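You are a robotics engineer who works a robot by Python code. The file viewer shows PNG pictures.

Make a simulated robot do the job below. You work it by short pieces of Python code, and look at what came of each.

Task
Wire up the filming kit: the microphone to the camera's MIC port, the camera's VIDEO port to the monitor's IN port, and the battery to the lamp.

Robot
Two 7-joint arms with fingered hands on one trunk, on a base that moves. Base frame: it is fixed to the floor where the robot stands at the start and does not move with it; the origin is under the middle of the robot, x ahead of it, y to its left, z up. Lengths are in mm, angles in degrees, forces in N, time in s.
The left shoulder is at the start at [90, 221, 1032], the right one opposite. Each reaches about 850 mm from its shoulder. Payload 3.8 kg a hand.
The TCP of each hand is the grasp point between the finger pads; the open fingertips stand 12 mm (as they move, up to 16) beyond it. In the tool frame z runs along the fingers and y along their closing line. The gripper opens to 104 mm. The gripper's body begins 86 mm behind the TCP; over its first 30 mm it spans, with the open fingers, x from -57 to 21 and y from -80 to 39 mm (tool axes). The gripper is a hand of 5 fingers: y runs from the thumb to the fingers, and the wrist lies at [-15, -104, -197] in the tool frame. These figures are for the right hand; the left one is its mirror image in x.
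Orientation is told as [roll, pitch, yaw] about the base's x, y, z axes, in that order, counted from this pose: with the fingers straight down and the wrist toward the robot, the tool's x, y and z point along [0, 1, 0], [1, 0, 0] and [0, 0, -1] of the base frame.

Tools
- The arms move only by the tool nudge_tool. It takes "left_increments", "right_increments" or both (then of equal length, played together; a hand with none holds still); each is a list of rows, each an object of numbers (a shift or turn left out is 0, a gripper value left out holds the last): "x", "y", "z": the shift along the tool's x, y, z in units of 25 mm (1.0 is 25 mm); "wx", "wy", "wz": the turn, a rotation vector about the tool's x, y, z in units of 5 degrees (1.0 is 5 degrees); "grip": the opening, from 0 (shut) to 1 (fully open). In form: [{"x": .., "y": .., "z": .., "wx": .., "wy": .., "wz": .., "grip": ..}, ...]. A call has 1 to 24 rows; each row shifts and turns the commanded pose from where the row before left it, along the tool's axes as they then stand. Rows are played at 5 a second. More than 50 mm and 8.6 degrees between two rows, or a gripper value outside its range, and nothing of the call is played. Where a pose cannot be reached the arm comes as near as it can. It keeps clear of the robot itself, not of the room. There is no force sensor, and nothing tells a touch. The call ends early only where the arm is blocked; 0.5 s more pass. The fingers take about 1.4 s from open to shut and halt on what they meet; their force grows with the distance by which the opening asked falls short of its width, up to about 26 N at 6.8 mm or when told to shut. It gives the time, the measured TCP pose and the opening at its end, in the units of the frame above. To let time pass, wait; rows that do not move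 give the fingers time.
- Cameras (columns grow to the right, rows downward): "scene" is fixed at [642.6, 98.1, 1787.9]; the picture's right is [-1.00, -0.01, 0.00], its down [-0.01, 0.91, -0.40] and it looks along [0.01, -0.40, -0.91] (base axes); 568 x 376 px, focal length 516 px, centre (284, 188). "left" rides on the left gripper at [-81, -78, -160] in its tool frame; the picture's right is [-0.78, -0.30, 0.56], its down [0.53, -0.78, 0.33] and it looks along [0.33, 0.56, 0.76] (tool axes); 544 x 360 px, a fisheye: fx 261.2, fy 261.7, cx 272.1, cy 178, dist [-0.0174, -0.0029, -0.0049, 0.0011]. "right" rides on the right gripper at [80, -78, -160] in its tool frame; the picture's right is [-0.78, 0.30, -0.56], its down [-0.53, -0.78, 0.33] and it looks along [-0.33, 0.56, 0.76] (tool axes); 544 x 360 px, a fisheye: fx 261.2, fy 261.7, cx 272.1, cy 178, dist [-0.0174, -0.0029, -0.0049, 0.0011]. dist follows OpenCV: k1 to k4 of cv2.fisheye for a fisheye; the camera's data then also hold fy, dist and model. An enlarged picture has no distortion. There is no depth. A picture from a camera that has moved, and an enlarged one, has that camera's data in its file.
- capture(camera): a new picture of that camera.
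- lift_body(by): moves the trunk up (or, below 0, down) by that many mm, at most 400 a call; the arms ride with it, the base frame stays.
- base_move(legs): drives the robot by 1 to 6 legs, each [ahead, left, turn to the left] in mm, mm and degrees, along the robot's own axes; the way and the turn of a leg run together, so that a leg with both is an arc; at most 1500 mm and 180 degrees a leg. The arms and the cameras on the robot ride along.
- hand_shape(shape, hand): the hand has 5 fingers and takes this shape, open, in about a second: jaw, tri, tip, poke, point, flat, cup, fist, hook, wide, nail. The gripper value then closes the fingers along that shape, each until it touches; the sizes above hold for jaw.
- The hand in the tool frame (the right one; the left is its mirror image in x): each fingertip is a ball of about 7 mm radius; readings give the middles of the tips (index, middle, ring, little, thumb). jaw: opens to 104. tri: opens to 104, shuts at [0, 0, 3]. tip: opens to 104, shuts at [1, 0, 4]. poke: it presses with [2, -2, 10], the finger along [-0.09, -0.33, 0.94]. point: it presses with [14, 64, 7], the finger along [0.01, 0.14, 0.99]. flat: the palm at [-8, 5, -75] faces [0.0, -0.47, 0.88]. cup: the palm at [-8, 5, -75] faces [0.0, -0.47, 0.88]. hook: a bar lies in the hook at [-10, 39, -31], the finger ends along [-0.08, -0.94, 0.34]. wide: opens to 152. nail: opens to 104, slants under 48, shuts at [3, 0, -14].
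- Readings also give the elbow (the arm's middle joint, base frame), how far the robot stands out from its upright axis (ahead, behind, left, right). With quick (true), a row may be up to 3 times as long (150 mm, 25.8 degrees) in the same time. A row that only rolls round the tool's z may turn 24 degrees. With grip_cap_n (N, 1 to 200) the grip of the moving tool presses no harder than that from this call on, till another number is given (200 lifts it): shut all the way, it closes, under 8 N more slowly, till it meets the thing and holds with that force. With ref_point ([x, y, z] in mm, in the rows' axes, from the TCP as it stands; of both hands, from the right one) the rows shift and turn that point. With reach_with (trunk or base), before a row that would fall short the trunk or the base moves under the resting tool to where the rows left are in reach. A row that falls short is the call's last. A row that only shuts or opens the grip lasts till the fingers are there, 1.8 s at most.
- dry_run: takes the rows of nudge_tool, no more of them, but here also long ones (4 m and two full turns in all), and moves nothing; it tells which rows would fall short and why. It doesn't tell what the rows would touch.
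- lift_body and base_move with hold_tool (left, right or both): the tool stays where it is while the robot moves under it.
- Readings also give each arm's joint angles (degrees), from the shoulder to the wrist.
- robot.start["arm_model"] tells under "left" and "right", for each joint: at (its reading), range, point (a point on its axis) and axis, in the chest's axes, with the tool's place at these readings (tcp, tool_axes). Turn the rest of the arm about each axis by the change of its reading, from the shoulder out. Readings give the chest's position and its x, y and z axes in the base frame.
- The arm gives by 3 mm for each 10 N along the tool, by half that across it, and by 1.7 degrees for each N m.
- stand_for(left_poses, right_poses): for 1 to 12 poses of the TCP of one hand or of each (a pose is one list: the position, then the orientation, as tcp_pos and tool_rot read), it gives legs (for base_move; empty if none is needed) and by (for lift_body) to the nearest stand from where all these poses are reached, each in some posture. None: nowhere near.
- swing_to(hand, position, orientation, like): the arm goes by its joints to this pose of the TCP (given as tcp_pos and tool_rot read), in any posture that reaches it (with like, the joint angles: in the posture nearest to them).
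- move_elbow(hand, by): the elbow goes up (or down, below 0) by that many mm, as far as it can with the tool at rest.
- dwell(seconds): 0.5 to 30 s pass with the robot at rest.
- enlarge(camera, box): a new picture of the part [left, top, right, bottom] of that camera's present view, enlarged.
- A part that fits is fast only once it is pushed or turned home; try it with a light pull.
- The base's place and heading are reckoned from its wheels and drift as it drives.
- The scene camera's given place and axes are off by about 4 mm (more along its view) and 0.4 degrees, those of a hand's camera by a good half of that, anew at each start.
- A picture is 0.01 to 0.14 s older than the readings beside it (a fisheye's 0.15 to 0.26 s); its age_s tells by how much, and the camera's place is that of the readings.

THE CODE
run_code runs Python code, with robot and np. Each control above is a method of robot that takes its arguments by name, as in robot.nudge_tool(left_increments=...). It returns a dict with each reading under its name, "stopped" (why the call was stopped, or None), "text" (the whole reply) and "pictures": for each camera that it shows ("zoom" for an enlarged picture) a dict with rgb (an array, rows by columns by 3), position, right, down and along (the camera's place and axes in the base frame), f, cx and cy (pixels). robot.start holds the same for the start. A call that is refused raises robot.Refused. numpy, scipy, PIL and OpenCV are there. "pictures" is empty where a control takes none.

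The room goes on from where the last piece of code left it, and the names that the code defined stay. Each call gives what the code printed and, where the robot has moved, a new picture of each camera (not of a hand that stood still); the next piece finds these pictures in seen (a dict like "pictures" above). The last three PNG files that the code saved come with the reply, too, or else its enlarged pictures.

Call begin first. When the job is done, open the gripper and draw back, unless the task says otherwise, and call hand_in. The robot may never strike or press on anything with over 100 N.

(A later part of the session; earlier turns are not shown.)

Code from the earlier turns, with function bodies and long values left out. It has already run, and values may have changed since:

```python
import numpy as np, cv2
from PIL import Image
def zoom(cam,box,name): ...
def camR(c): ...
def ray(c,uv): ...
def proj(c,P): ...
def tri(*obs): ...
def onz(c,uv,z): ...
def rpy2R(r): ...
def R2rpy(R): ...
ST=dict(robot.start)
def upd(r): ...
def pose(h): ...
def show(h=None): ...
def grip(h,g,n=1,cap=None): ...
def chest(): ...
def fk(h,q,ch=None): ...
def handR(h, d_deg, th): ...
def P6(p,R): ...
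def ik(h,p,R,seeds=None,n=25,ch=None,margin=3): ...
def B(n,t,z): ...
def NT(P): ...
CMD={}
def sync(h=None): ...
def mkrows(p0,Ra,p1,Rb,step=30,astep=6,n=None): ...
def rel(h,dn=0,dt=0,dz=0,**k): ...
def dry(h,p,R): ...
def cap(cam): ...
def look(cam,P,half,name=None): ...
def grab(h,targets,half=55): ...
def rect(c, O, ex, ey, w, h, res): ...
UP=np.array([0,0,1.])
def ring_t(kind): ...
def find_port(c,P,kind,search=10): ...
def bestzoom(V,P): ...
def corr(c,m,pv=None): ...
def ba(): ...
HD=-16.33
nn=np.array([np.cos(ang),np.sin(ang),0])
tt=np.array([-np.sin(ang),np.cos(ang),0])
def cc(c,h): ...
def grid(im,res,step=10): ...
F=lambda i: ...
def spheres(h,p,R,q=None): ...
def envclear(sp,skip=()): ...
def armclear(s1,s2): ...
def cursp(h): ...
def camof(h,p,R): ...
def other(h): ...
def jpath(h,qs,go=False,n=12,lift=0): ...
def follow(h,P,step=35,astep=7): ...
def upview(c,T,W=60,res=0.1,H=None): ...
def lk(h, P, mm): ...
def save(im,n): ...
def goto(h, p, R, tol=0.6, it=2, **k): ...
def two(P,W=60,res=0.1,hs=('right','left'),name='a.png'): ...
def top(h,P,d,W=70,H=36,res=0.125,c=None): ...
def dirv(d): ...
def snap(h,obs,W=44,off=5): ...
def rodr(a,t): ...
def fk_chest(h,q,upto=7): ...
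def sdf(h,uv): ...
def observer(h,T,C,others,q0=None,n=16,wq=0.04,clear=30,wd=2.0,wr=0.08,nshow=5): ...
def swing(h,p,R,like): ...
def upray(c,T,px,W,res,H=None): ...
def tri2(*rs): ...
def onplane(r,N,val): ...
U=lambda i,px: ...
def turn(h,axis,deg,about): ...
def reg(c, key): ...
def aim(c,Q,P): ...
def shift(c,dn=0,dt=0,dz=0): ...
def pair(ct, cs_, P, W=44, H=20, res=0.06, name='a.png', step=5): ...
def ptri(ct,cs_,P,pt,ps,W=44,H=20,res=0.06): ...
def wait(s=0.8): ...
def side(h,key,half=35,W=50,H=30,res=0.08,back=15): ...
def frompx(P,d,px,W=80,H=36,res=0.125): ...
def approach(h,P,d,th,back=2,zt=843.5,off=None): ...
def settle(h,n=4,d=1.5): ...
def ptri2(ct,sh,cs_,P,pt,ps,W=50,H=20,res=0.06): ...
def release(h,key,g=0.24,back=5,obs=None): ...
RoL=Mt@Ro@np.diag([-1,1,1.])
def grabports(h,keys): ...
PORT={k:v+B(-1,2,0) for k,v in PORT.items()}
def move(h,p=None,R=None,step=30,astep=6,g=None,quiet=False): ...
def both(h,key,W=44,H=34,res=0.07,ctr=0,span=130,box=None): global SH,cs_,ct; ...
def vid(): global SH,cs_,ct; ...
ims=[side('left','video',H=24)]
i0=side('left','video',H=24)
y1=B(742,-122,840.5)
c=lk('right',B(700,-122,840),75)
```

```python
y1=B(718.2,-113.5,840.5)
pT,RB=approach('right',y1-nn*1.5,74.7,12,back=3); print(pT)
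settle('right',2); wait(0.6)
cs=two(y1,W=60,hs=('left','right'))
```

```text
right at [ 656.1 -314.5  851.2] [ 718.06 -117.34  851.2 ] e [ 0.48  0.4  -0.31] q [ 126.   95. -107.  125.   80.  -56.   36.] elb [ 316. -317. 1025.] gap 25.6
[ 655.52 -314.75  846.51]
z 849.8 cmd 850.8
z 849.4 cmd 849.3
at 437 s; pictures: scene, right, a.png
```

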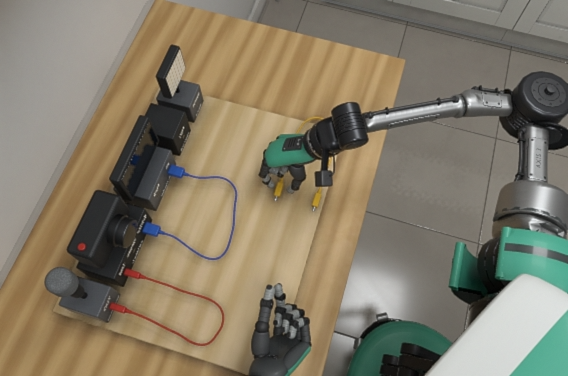

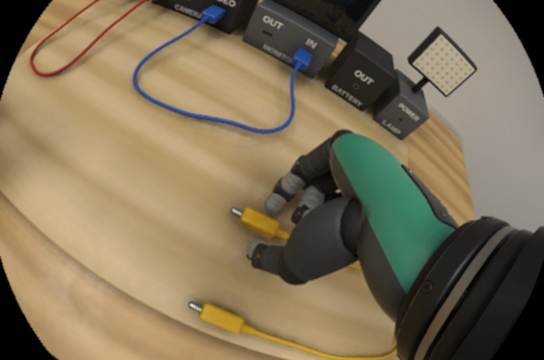

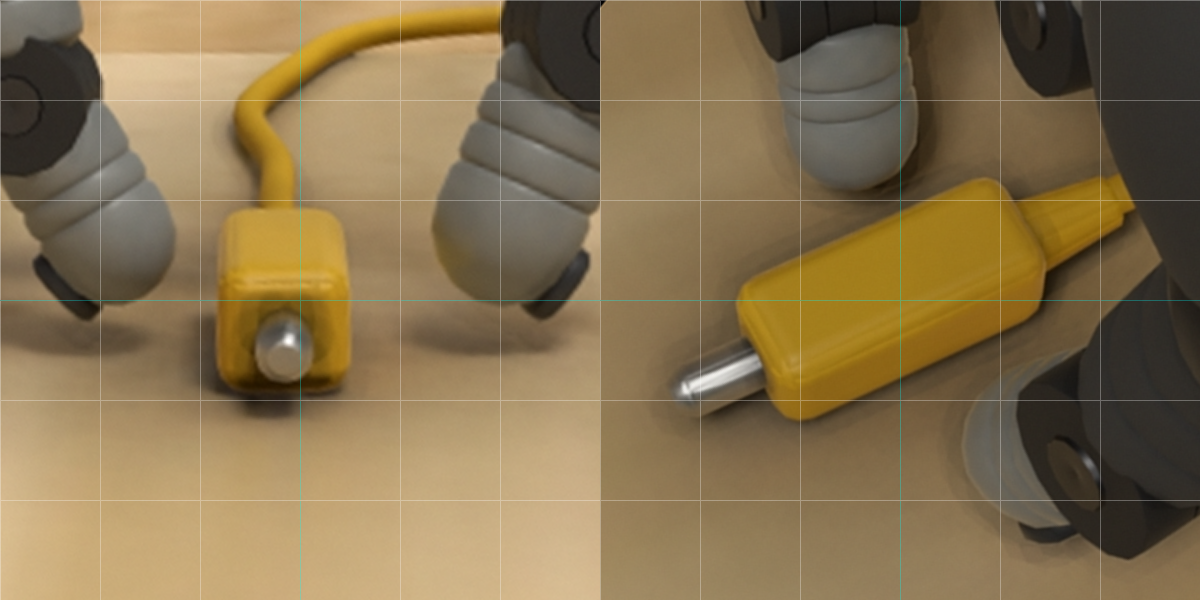

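```python
rel('right',dn=2.0,dz=-2.8,quiet=True,step=1.5); wait(0.6); ims=[snap('right','left',W=50)]; print(pose('right')[0])
grip('right',0,n=2,cap=5); wait(0.5)
rel('right',dz=6,step=3); wait(0.5); ims.append(snap('right','left',W=50))
grip('right',0,n=2,cap=9); wait(2); ims.append(snap('right','left',W=50)); print(ST['right_fingertips'])
save(np.hstack(ims),'a.png')
```

```text
[ 657.2 -316.1  846.6]
right err [-1.76 -2.49  0.88] q [ 126.   95. -106.  125.   80.  -56.   36.] elb [ 317. -313. 1022.] gap 7.6
[[1.1, 10.2, 3.8], [-8.1, -1.6, -58.4], [-25.3, -4.0, -65.1], [-36.2, -5.1, -70.1], [1.1, -12.7, 3.2]]
at 445 s; pictures: scene, right, a.png
```

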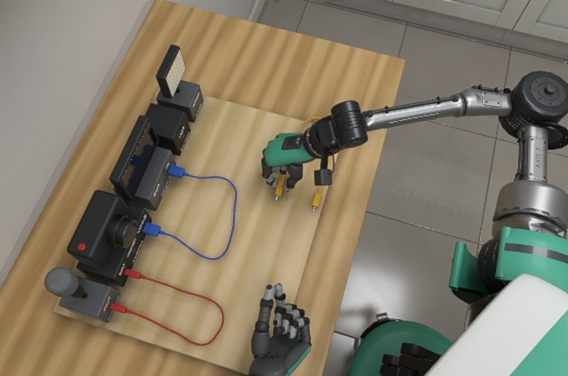

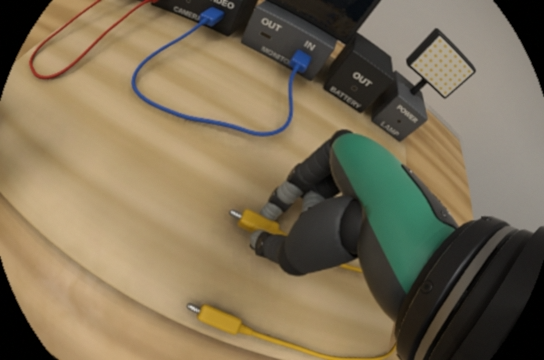

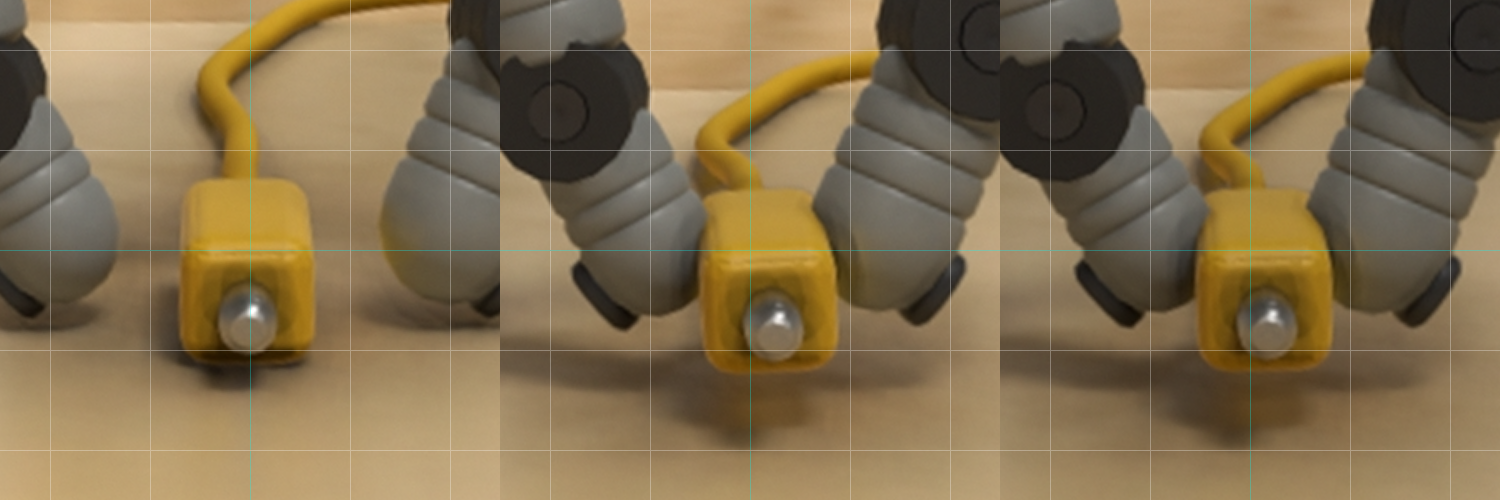

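```python
rel('right',dz=30,step=8)
Tm=PORT['lamp']; print(NT(Tm)); RI=handR('right',HD,12)
for p,R in [(B(780,-150,885),handR('right',45,12)),(B(835,-200,880),handR('right',12,12)),(B(872,-240.7,867),RI)]: move('right',p,R,step=12,astep=4)
print(robot.dry_run(right_increments=mkrows(*CMD['right'],B(930,-240.7,866),RI,n=6))['text'][:100])
p1=B(742,-75,955)
sol=ik('left',p1,RoL,seeds=[np.array([105,15,-100,90,-10,20,-55.])]); sp=spheres('left',p1,RoL,sol[0][0]); print(sol,armclear(cursp('right'),sp),envclear(sp))
```

```text
right err [-0.78  0.2   1.98] q [ 128.   94. -102.  124.   83.  -60.   36.] elb [ 322. -317. 1027.] gap 7.7
[ 936.78 -240.7   862.5 ]
right err [-1.97  0.11  0.9 ] q [ 124.   83. -102.  117.   65.  -69.   71.] elb [ 375. -312. 1049.] gap 7.6
right err [-1.34  0.03  0.9 ] q [ 121.   68. -102.  100.   58.  -83.  100.] elb [ 441. -281. 1063.] gap 6.2
right err [-0.44 -0.79  0.3 ] q [ 118.   54. -104.   78.   59.  -93.  117.] elb [ 503. -242. 1068.] gap 7.7
every row is in reach
right fingertips at the last pose, as now bent (base frame): [[823.0, -503.0, 
[(array([ 107.92,   10.79, -100.8 ,   85.14,   -9.24,   17.78,  -52.28]), array([ 701.16,  260.89, 1040.37]))] (np.float64(70.5), 15, 4) (np.float64(52.0), (2, 10))
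at 454 s; pictures: scene, right
```

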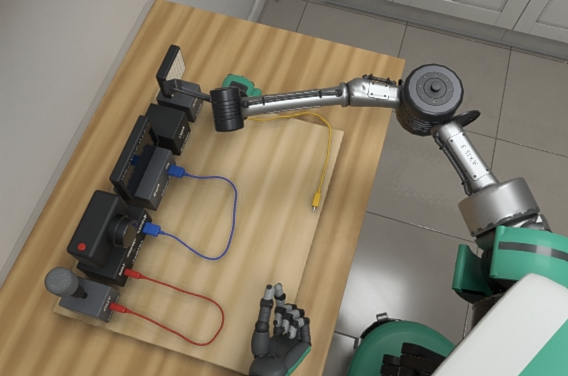

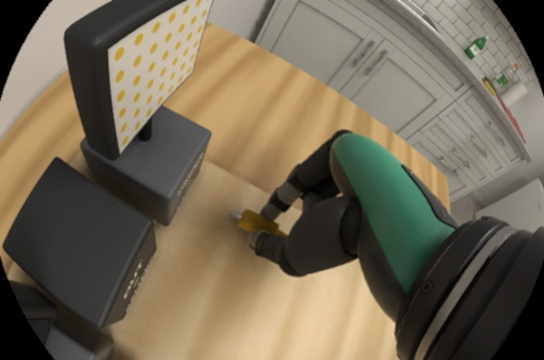

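```python
move('left',B(742,60,958),RoL,step=25); move('left',p1,RoL,step=25); print(envclear(cursp('left')),armclear(cursp('left'),cursp('right'))); wait()
raw=lk('left',Tm-nn*30,48); cs_,d,s=reg(raw,'lamp'); print(d,s); SH=NT(cs_['position']-raw['position'])
ct=lk('right',Tm-nn*30,50); print(NT(ct['position']))
pair(ct,cs_,Tm,W=80,H=26,res=0.08)
c2=lk('right',Tm+UP*30,55); save(grid(rect(c2,Tm+UP*30,-tt,-nn,90,30,0.1),0.1),'b.png')
```

```text
left err [-2.73  1.02  1.7 ] q [102.  36. -92. 103. -27.  26. -43.] elb [ 555.  568. 1016.] gap 10.3
left err [-0.85  0.48  3.6 ] q [103.  12. -95.  86. -29.  19. -37.] elb [ 599.  455. 1022.] gap 10.3
(np.float64(55.5), (2, 10)) (np.float64(67.1), 4, 15)
[-0.   -4.43  1.42] 0.8170777559280396
[ 915.3  -162.43 1041.15]
at 458 s; pictures: scene, left, a.png, b.png
```

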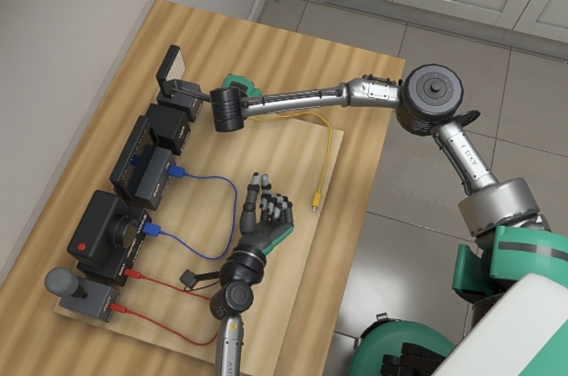

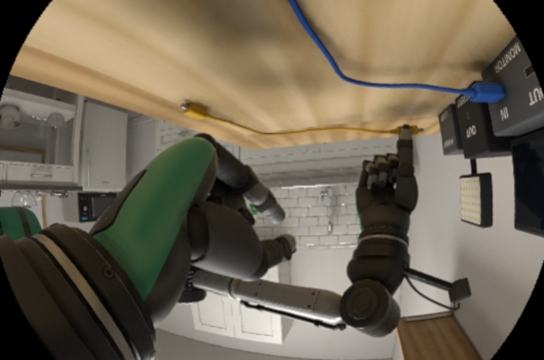

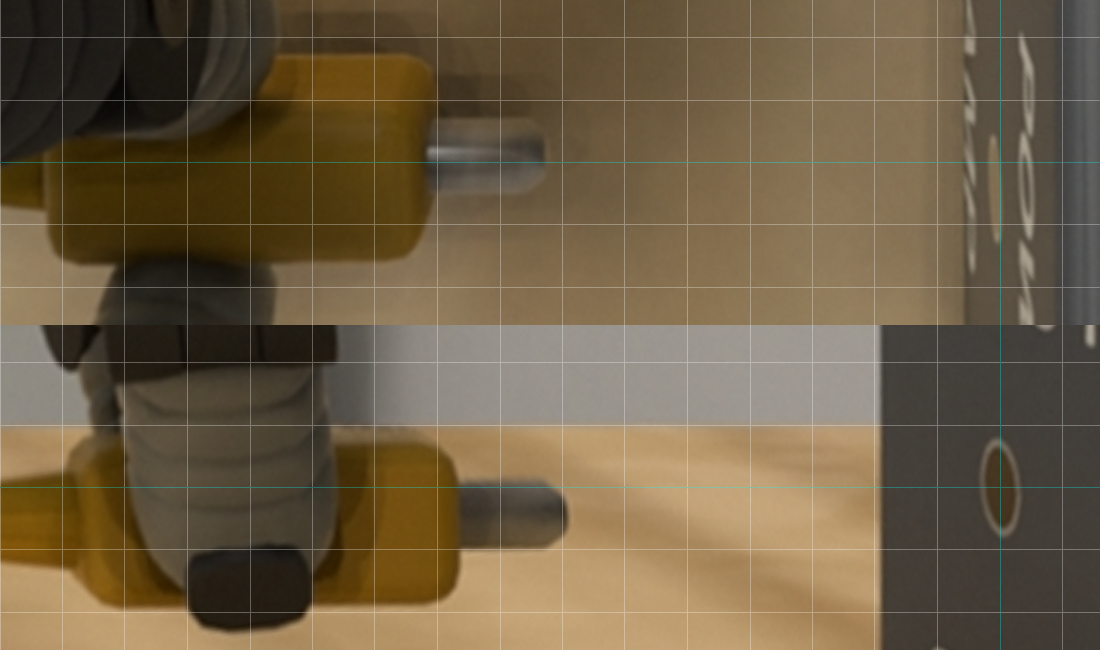

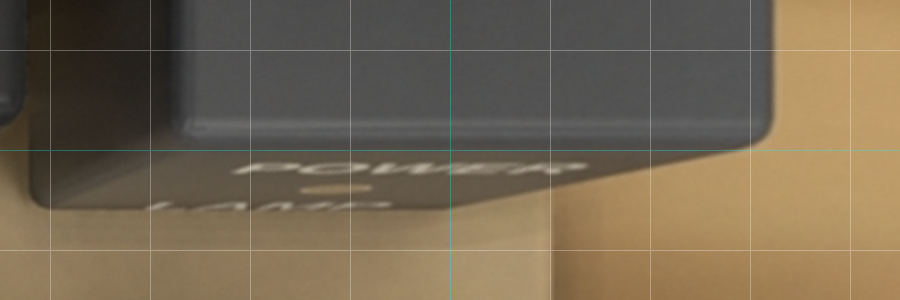

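```python
X=ptri2(ct,(0.4,2.1,0),cs_,Tm,(547,155),(569,515),W=80,H=26,res=0.08)
d=NT(Tm-X); rel('right',dn=d[0]-10,dt=d[1],dz=d[2],step=5); wait()
def pw(key,zt=30):
    global cs_,ct,SH
    P=PORT[key]; raw=lk('left',P-nn*18,36); cs_,d,s=reg(raw,key); print(d,s)
    if s>0.55: SH=NT(cs_['position']-raw['position'])
    else: cs_=shift(raw,*SH)
    ct=lk('right',P-nn*18,36); pair(ct,cs_,P,W=50,H=22,res=0.06)
    c2=lk('right',P+UP*zt,55); save(grid(rect(c2,P+UP*zt,-tt,-nn,90,30,0.1),0.1),'b.png')
pw('lamp')
```

```text
rel port [-35.52   2.1   -1.71] miss 0.45
right err [-0.63  1.65  0.09] q [ 116.   49. -103.   69.   60.  -91.  114.] elb [ 522. -224. 1068.] gap 7.7
[ 0.   -4.58  1.42] 0.7362526655197144
at 461 s; pictures: scene, right, a.png, b.png
```

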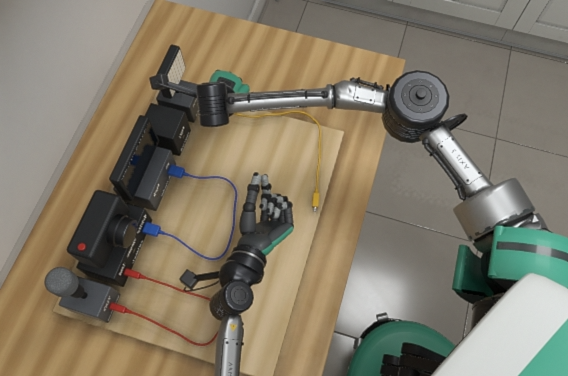

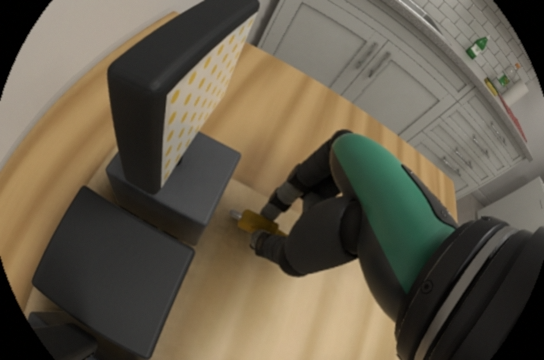

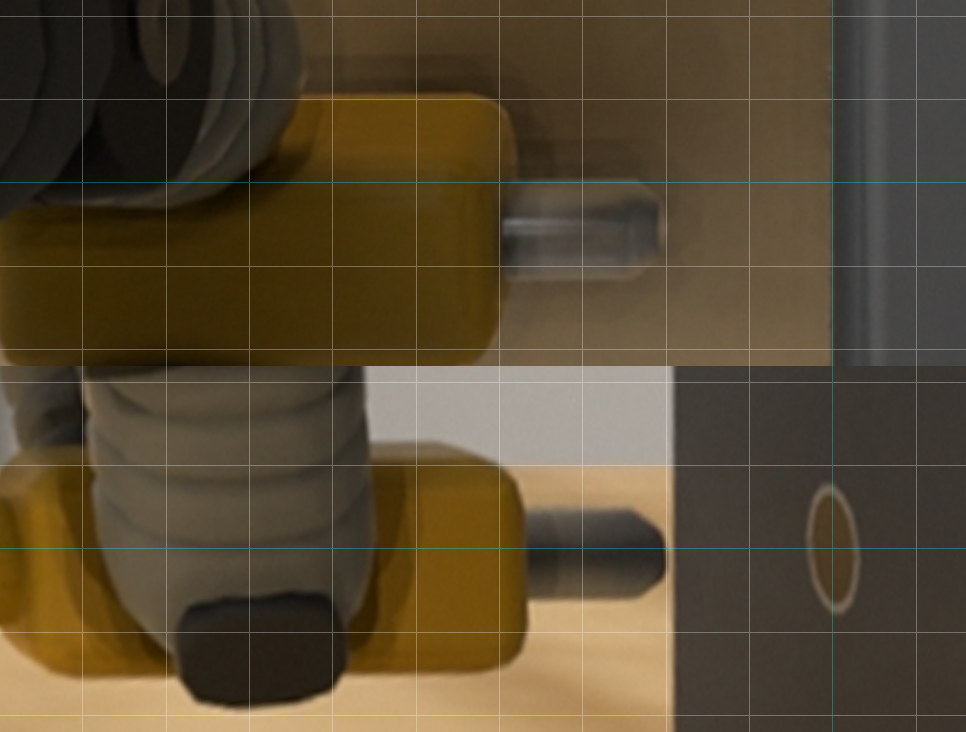

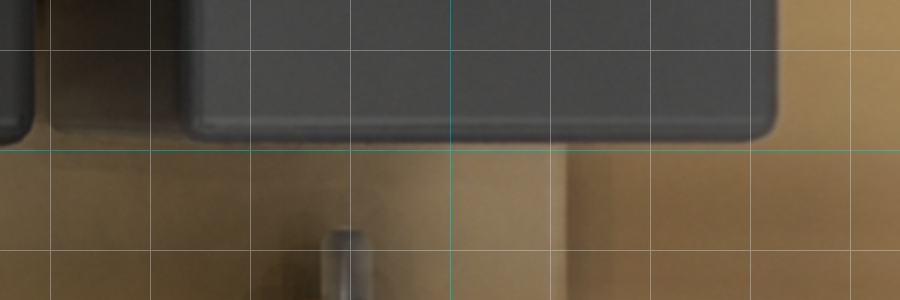

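```python
rel('right',dn=9.5,dt=0.2,dz=0.1,step=1.5); wait(0.6); ims=[side('left','lamp',H=24)]
rel('right',dn=4.5,step=1); wait(0.6); ims.append(side('left','lamp',H=24))
save(np.vstack(ims),'a.png')
```

```text
right err [-0.98  0.07  0.49] q [ 116.   47. -102.   66.   60.  -90.  113.] elb [ 528. -217. 1066.] gap 7.7
right err [-1.98 -0.47  1.49] q [ 115.   46. -102.   64.   60.  -90.  112.] elb [ 532. -209. 1068.] gap 7.8
at 465 s; pictures: scene, right, a.png
```

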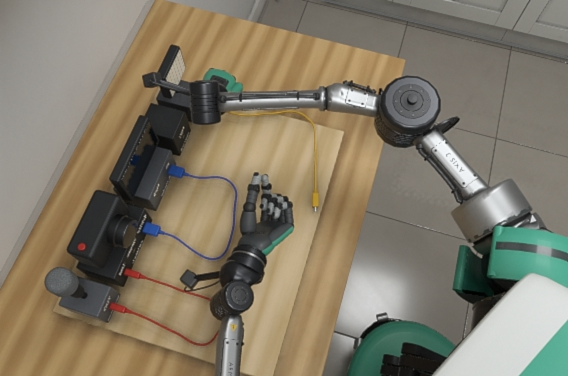

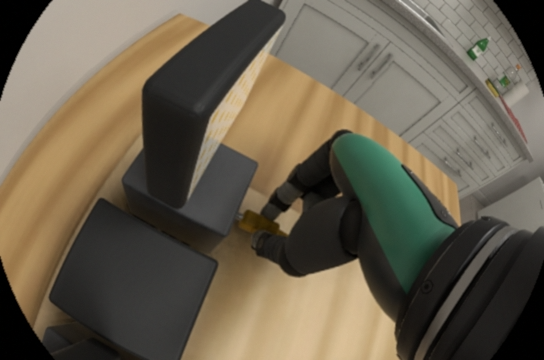

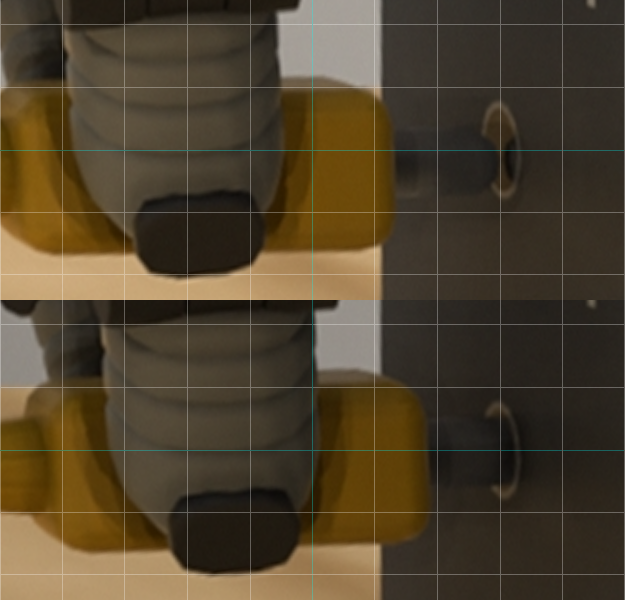

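```python
rel('right',dn=2.5,step=1); wait(0.5); ims=[side('left','lamp',H=24)]
grip('right',0,n=2,cap=16)
for d in (2.5,2,2):
    rel('right',dn=d,dz=-0.25,step=1); wait(0.6); ims.append(side('left','lamp',H=24))
save(np.vstack(ims),'a.png')
```

```text
right err [-3.83 -1.64  0.59] q [ 115.   45. -102.   63.   60.  -89.  112.] elb [ 534. -207. 1068.] gap 7.7
right err [-2.7  -1.93  1.44] q [ 115.   44. -102.   62.   60.  -89.  112.] elb [ 535. -206. 1065.] gap 6.6
right err [-4.2  -1.15  1.99] q [ 115.   44. -102.   61.   60.  -89.  111.] elb [ 535. -204. 1065.] gap 6.0
right err [-5.81 -1.77  0.44] q [ 115.   44. -102.   61.   60.  -89.  111.] elb [ 539. -202. 1064.] gap 6.3
at 471 s; pictures: scene, right, a.png
```

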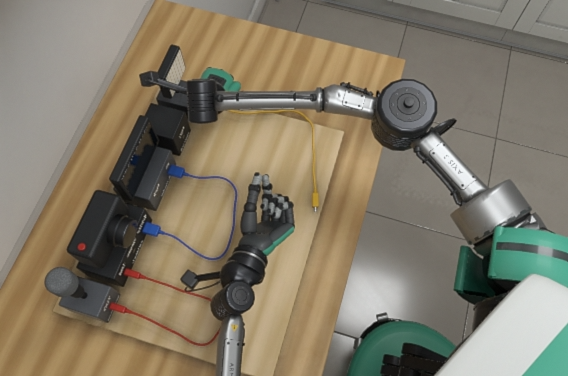

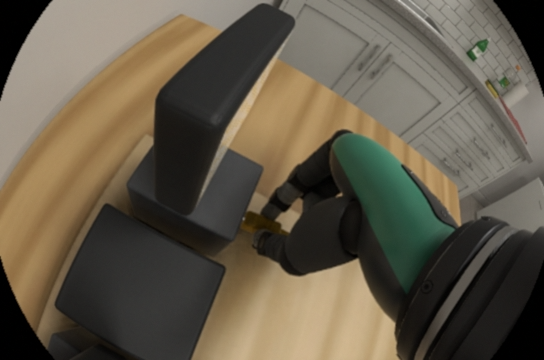

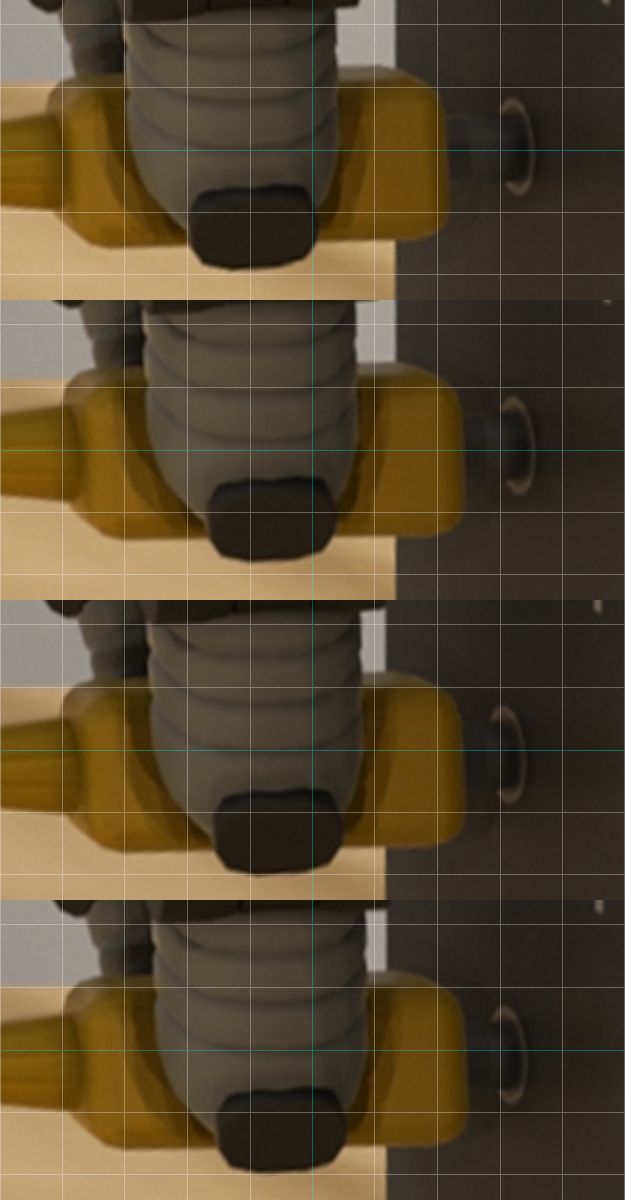

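```python
ims=[]
for d in (1.5,1.5,1.5):
    rel('right',dn=d,dt=0.2,step=1); wait(0.6); ims.append(side('left','lamp',H=24))
save(np.vstack(ims),'a.png')
```

```text
right err [-5.2  -1.35  0.54] q [ 115.   44. -102.   60.   60.  -89.  111.] elb [ 539. -199. 1065.] gap 6.2
right err [-6.03 -1.35  2.24] q [ 114.   43. -102.   60.   60.  -89.  111.] elb [ 540. -201. 1068.] gap 6.3
right err [-6.83 -1.45  1.74] q [ 114.   43. -102.   59.   60.  -89.  110.] elb [ 541. -202. 1064.] gap 6.2
at 475 s; pictures: scene, right, a.png
```

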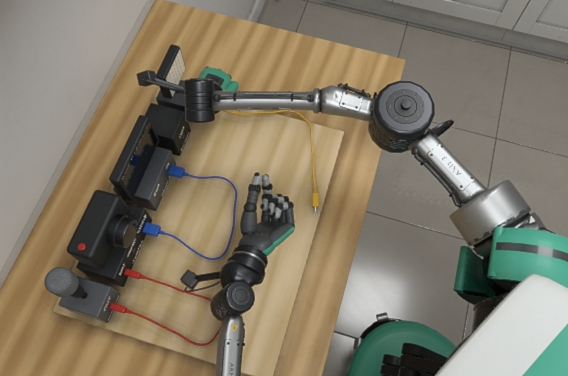

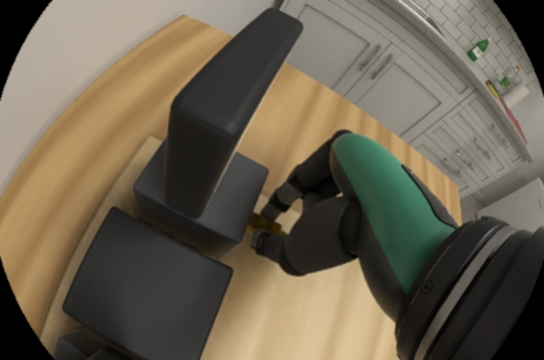

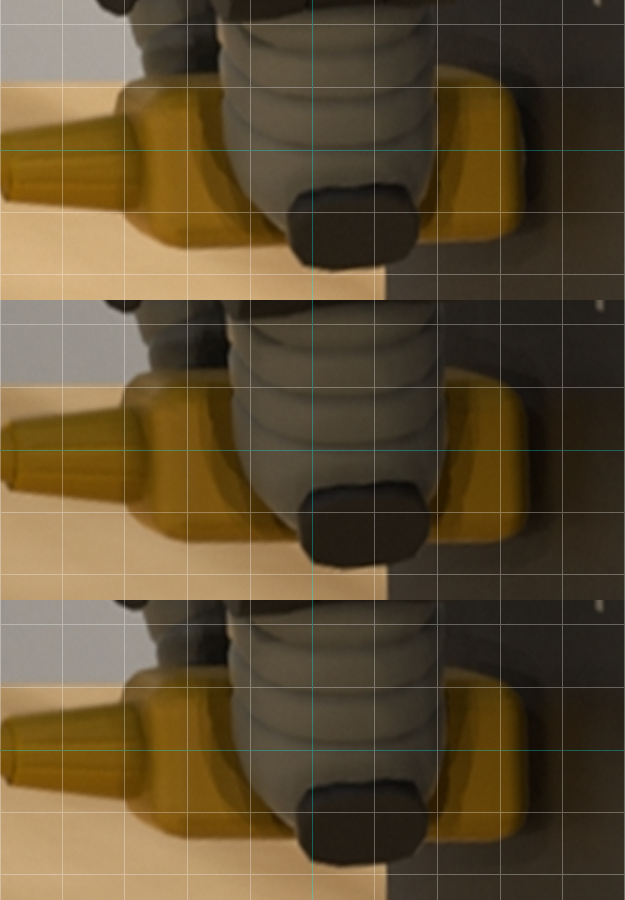

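```python
release('right','lamp',g=0.26,back=5.5)
move('left',B(742,60,960),RoL); move('left',B(640,130,965),RoL)
y2=B(643,-113,840.5)
for th in (12,):
    for dz in (6,60):
        print(ik('right',y2+[0,0,dz],handR('right',92,th),seeds=[np.array([126,95,-106,125,80,-56,36.])]))
```

```text
right err [-2.24 -0.47  1.44] q [ 115.   44. -101.   61.   60.  -89.  111.] elb [ 535. -203. 1064.] gap 6.3
right err [-0.72 -0.61  1.54] q [ 115.   44. -101.   61.   59.  -89.  112.] elb [ 539. -205. 1067.] gap 6.4
right err [ 0.03 -0.81 -0.46] q [ 121.   54. -101.   78.   60.  -97.  114.] elb [ 498. -243. 1082.] gap 26.2
left err [-3.07  2.17  2.2 ] q [102.  37. -92. 103. -27.  26. -42.] elb [ 558.  571. 1012.] gap 10.3
left err [-3.16  1.05  2.5 ] q [108.  58. -98. 131. -29.  20. -39.] elb [ 487.  657. 1031.] gap 10.3
[(array([ 127.1 ,  108.42, -106.24,  132.16,   94.14,  -58.6 ,    8.87]), array([ 156.07, -366.55,  999.28]))]
[(array([ 132.  ,  106.35, -100.28,  130.92,   99.4 ,  -67.  ,   11.23]), array([ 166.45, -372.02, 1001.86]))]
at 487 s; pictures: scene, right, left, a.png
```

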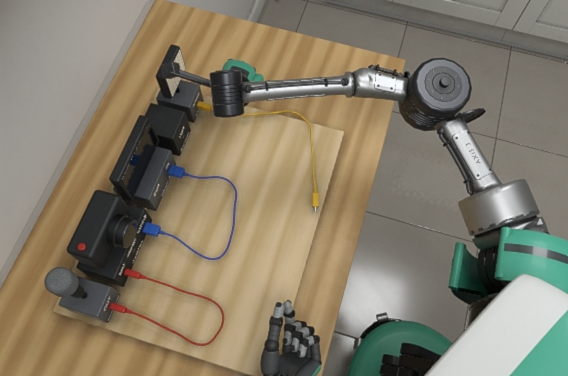

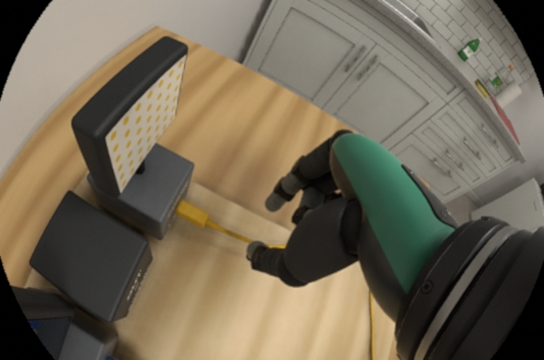

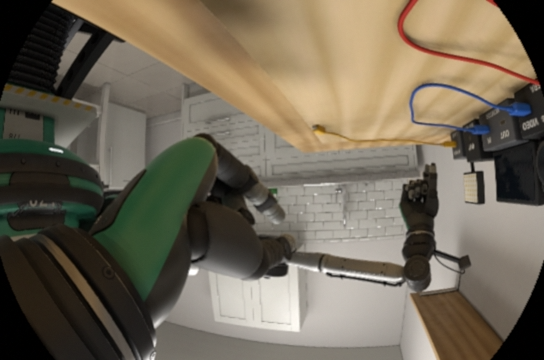

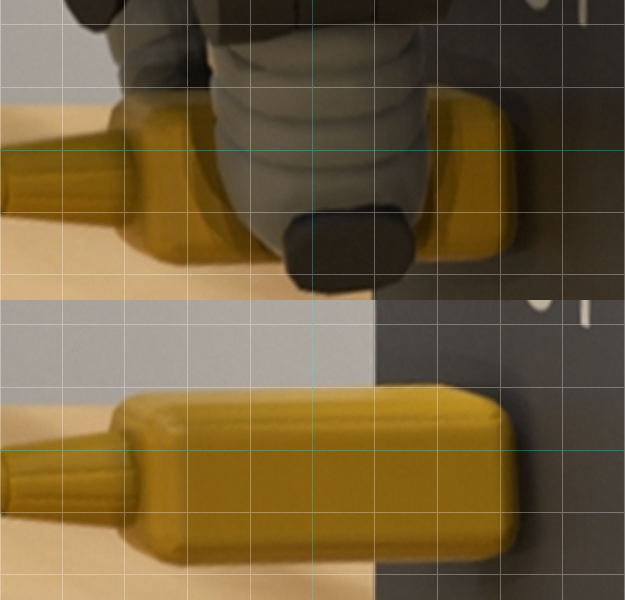

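```python
move('right',B(780,-170,935),handR('right',35,12))
move('right',y2+B(0,-22,65),handR('right',90,12),g=0.24); wait()
print(armclear(cursp('left'),cursp('right')))
save(top('right',y2,90,W=80,H=60),'a.png')
```

```text
right err [-1.86 -1.95  0.2 ] q [129.  81. -99. 115.  66. -80.  77.] elb [ 381. -308. 1057.] gap 26.2
right err [-0.83 -0.72  1.4 ] q [129. 108. -96. 129. 101. -68.   9.] elb [ 256. -310. 1004.] gap 25.8
(np.float64(230.6), 4, 4)
at 494 s; pictures: scene, right, a.png
```

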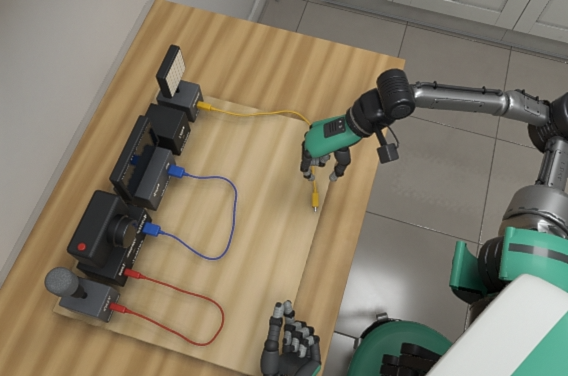

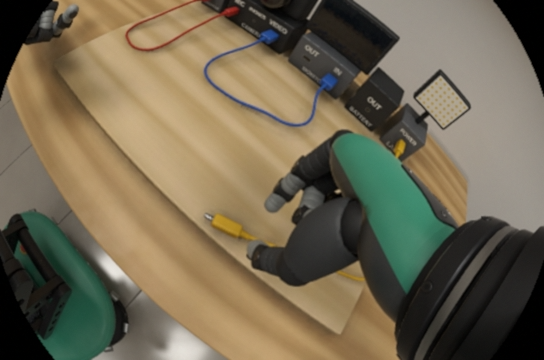

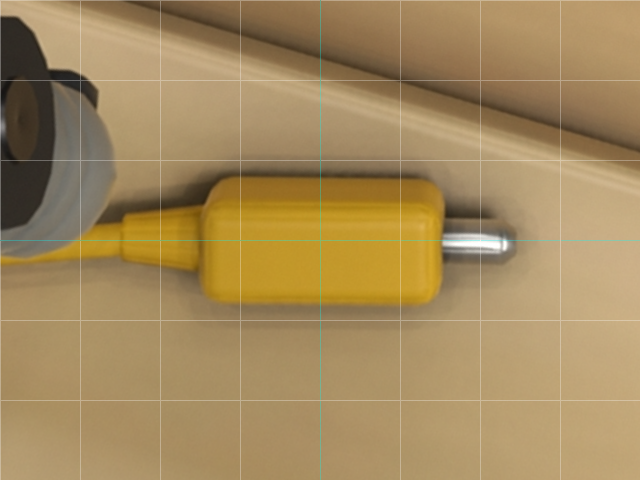

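```python
y2=frompx(y2,90,(321,240),H=60); print(NT(y2))
grip('right',0.21,n=2)
pT,RB=approach('right',y2,89.6,12,back=3); print(pT)
settle('right',2); wait(0.6)
cs=two(y2,W=60,hs=('left','right'))
```

```text
[ 643.01 -112.8   840.5 ]
right at [ 586.7 -292.8  851.2] [ 645.36 -116.03  851.2 ] e [ 0.41  0.65 -0.31] q [ 124.  108. -103.  132.   94.  -58.   11.] elb [ 252. -311. 1005.] gap 22.3
[ 586.12 -293.3   846.51]
z 848.8 cmd 849.3
z 846.6 cmd 847.8
at 499 s; pictures: scene, right, a.png
```

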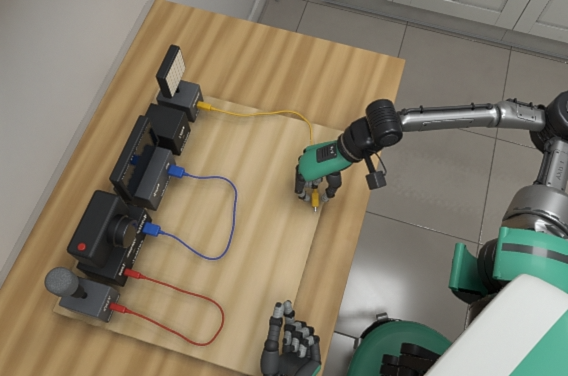

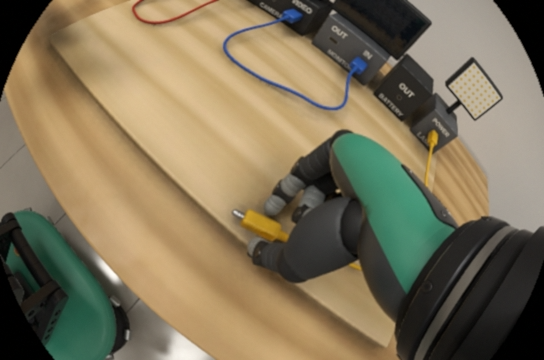

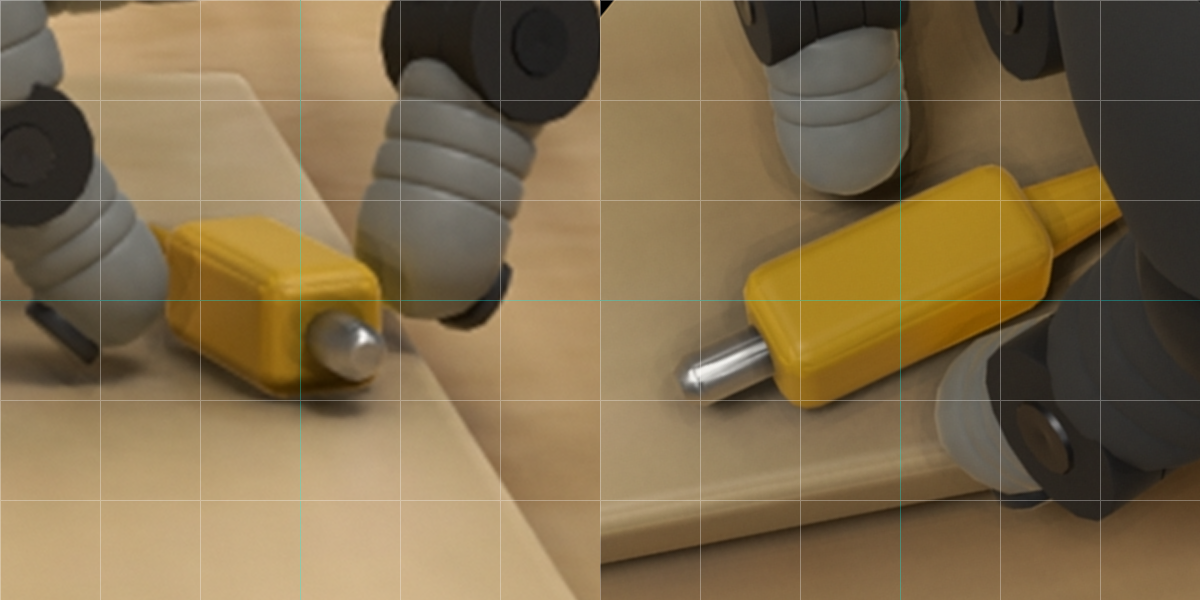

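```python
rel('right',dz=-0.5,quiet=True); wait(0.6)
grip('right',0,n=2,cap=5); wait(0.5); ims=[snap('right','left',W=50)]
rel('right',dz=6,step=3); wait(0.5); ims.append(snap('right','left',W=50))
grip('right',0,n=2,cap=9); wait(2); ims.append(snap('right','left',W=50)); print(ST['right_fingertips'])
save(np.hstack(ims),'a.png')
```

```text
right err [-2.4  -2.36 -0.32] q [ 124.  108. -102.  132.   94.  -58.   11.] elb [ 254. -312. 1005.] gap 9.5
[[1.3, 12.4, 4.1], [-8.4, -1.9, -57.7], [-25.7, -4.4, -65.2], [-36.9, -7.2, -69.7], [1.5, -11.1, 3.3]]
at 506 s; pictures: scene, right, a.png
```

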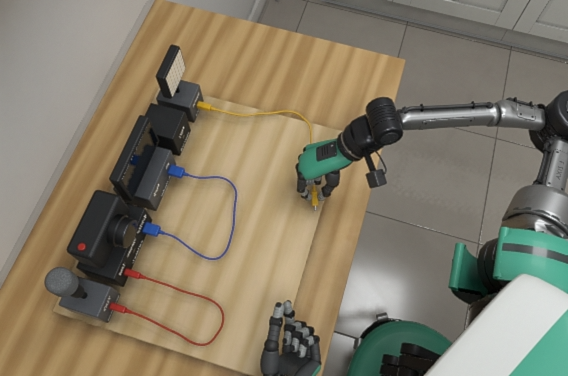

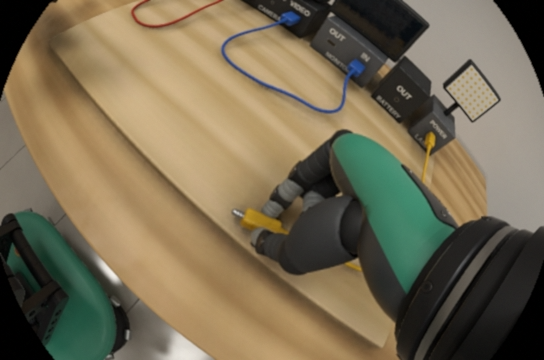

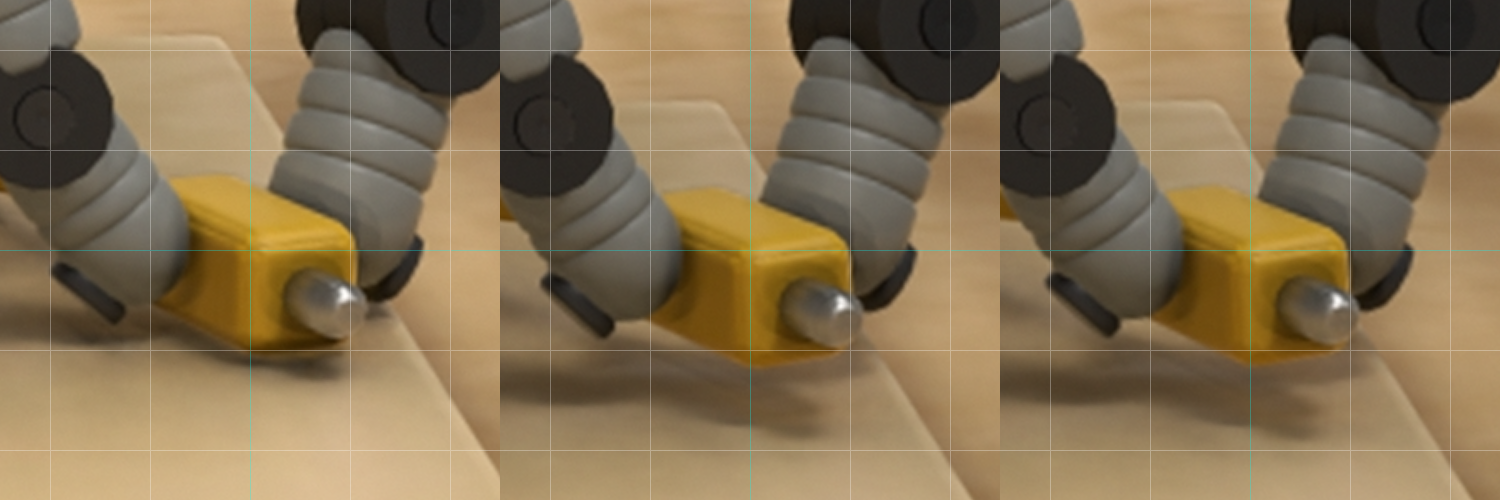

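```python
rel('right',dz=30,step=8)
Tm=PORT['bat']; print(NT(Tm))
for p,R in [(B(710,-125,885),handR('right',55,12)),(B(800,-145,882),handR('right',15,12)),(B(872,-162,868),RI)]: move('right',p,R,step=12,astep=4)
p1=B(742,0,955)
sol=ik('left',p1,RoL,seeds=[np.array([103,25,-95,95,-28,22,-40.])]); sp=spheres('left',p1,RoL,sol[0][0]); cl_=armclear(cursp('right'),sp); print(cl_,envclear(sp))
assert cl_[0]>35
move('left',B(735,110,960),RoL,step=25); move('left',p1,RoL,step=25); wait()
raw=lk('left',Tm-nn*30,48); cs_,d,s=reg(raw,'bat'); print(d,s); SH=NT(cs_['position']-raw['position'])
ct=lk('right',Tm-nn*30,50); print(NT(ct['position']))
pair(ct,cs_,Tm,W=80,H=26,res=0.08)
c2=lk('right',Tm+UP*45,55); save(grid(rect(c2,Tm+UP*45,-tt,-nn,90,30,0.1),0.1),'b.png')
```

```text
right err [-2.48 -2.07 -0.72] q [126. 107. -98. 132.  97. -63.  13.] elb [ 260. -309. 1006.] gap 10.0
[ 936.78 -160.65  862.5 ]
right err [ 0.05 -0.21 -0.6 ] q [121.  95. -95. 132.  69. -68.  63.] elb [ 313. -316. 1027.] gap 10.9
right err [-1.82 -1.8   0.6 ] q [120.  70. -99. 113.  57. -89. 105.] elb [ 433. -285. 1056.] gap 10.2
right err [-1.53  0.33 -0.3 ] q [ 117.   48. -100.   82.   60. -100.  125.] elb [ 526. -217. 1062.] gap 10.3
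(np.float64(71.8), 15, 4) (np.float64(52.0), (2, 10))
left err [-2.35  0.98  2.4 ] q [102.  46. -91. 109. -26.  30. -43.] elb [ 537.  609. 1012.] gap 10.3
left err [-3.73  2.17  2.7 ] q [104.  26. -94.  98. -28.  21. -39.] elb [ 586.  523. 1019.] gap 10.3
[ 0.   -0.53  1.42] 0.7313165068626404
[ 916.33  -83.77 1038.45]
at 521 s; pictures: scene, right, left, a.png, b.png
```

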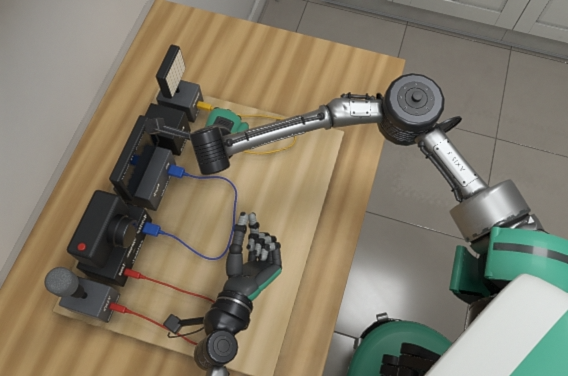

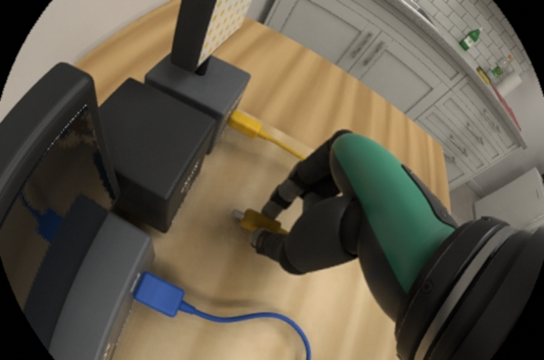

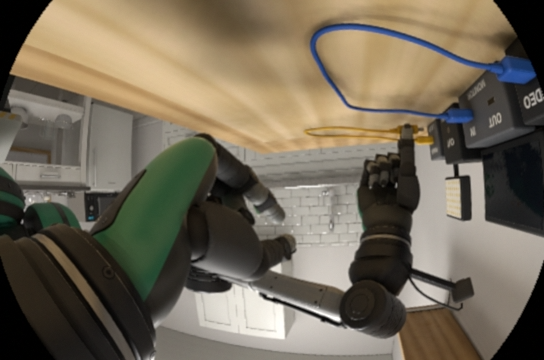

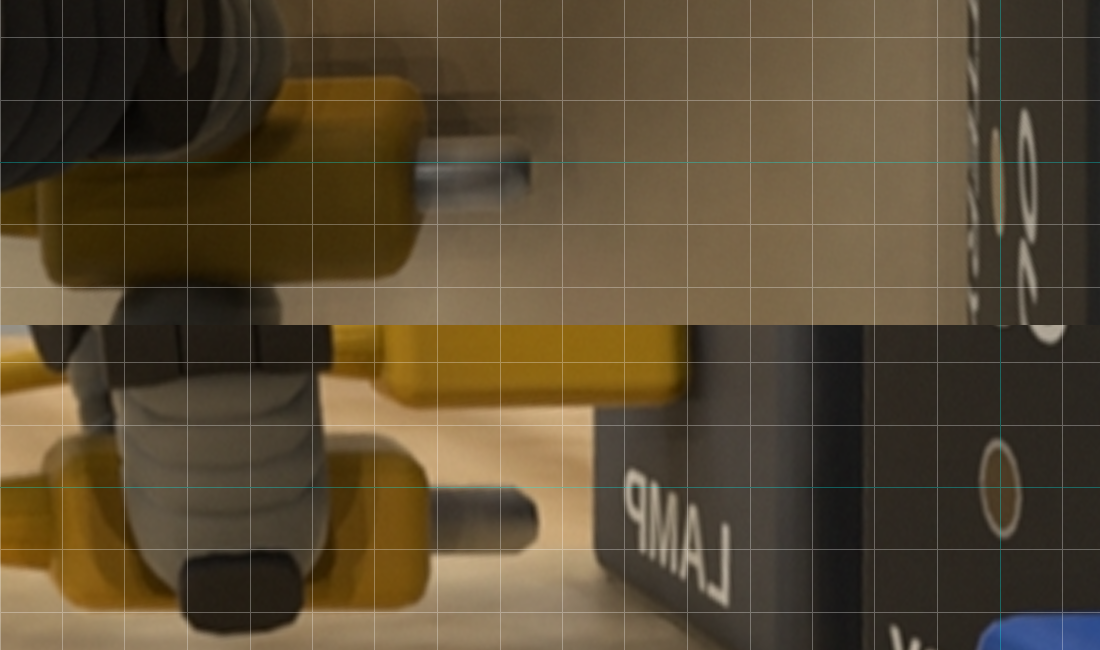

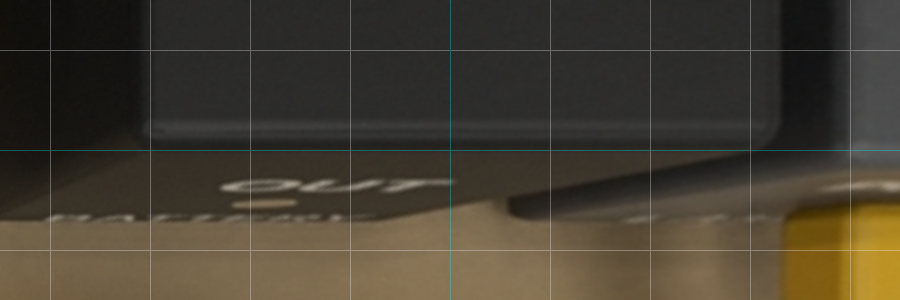

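```python
X=ptri2(ct,(0.1,1.55,0),cs_,Tm,(531,172),(539,520),W=80,H=26,res=0.08)
turn('right',UP,-2.0,X)
d=NT(Tm-X); rel('right',dn=d[0]-10,dt=d[1],dz=d[2],step=5); wait()
pw('bat',45)
```

```text
rel port [-37.22  -0.19  -2.55] miss 0.43
right err [-0.4   0.21  0.  ] q [ 117.   47. -100.   81.   61. -101.  127.] elb [ 528. -215. 1065.] gap 10.3
right err [-1.01 -0.11 -0.25] q [116.  42. -99.  72.  60. -99. 123.] elb [ 545. -193. 1063.] gap 10.3
[ 0.   -0.53  1.42] 0.6714579463005066
at 524 s; pictures: scene, right, a.png, b.png
```

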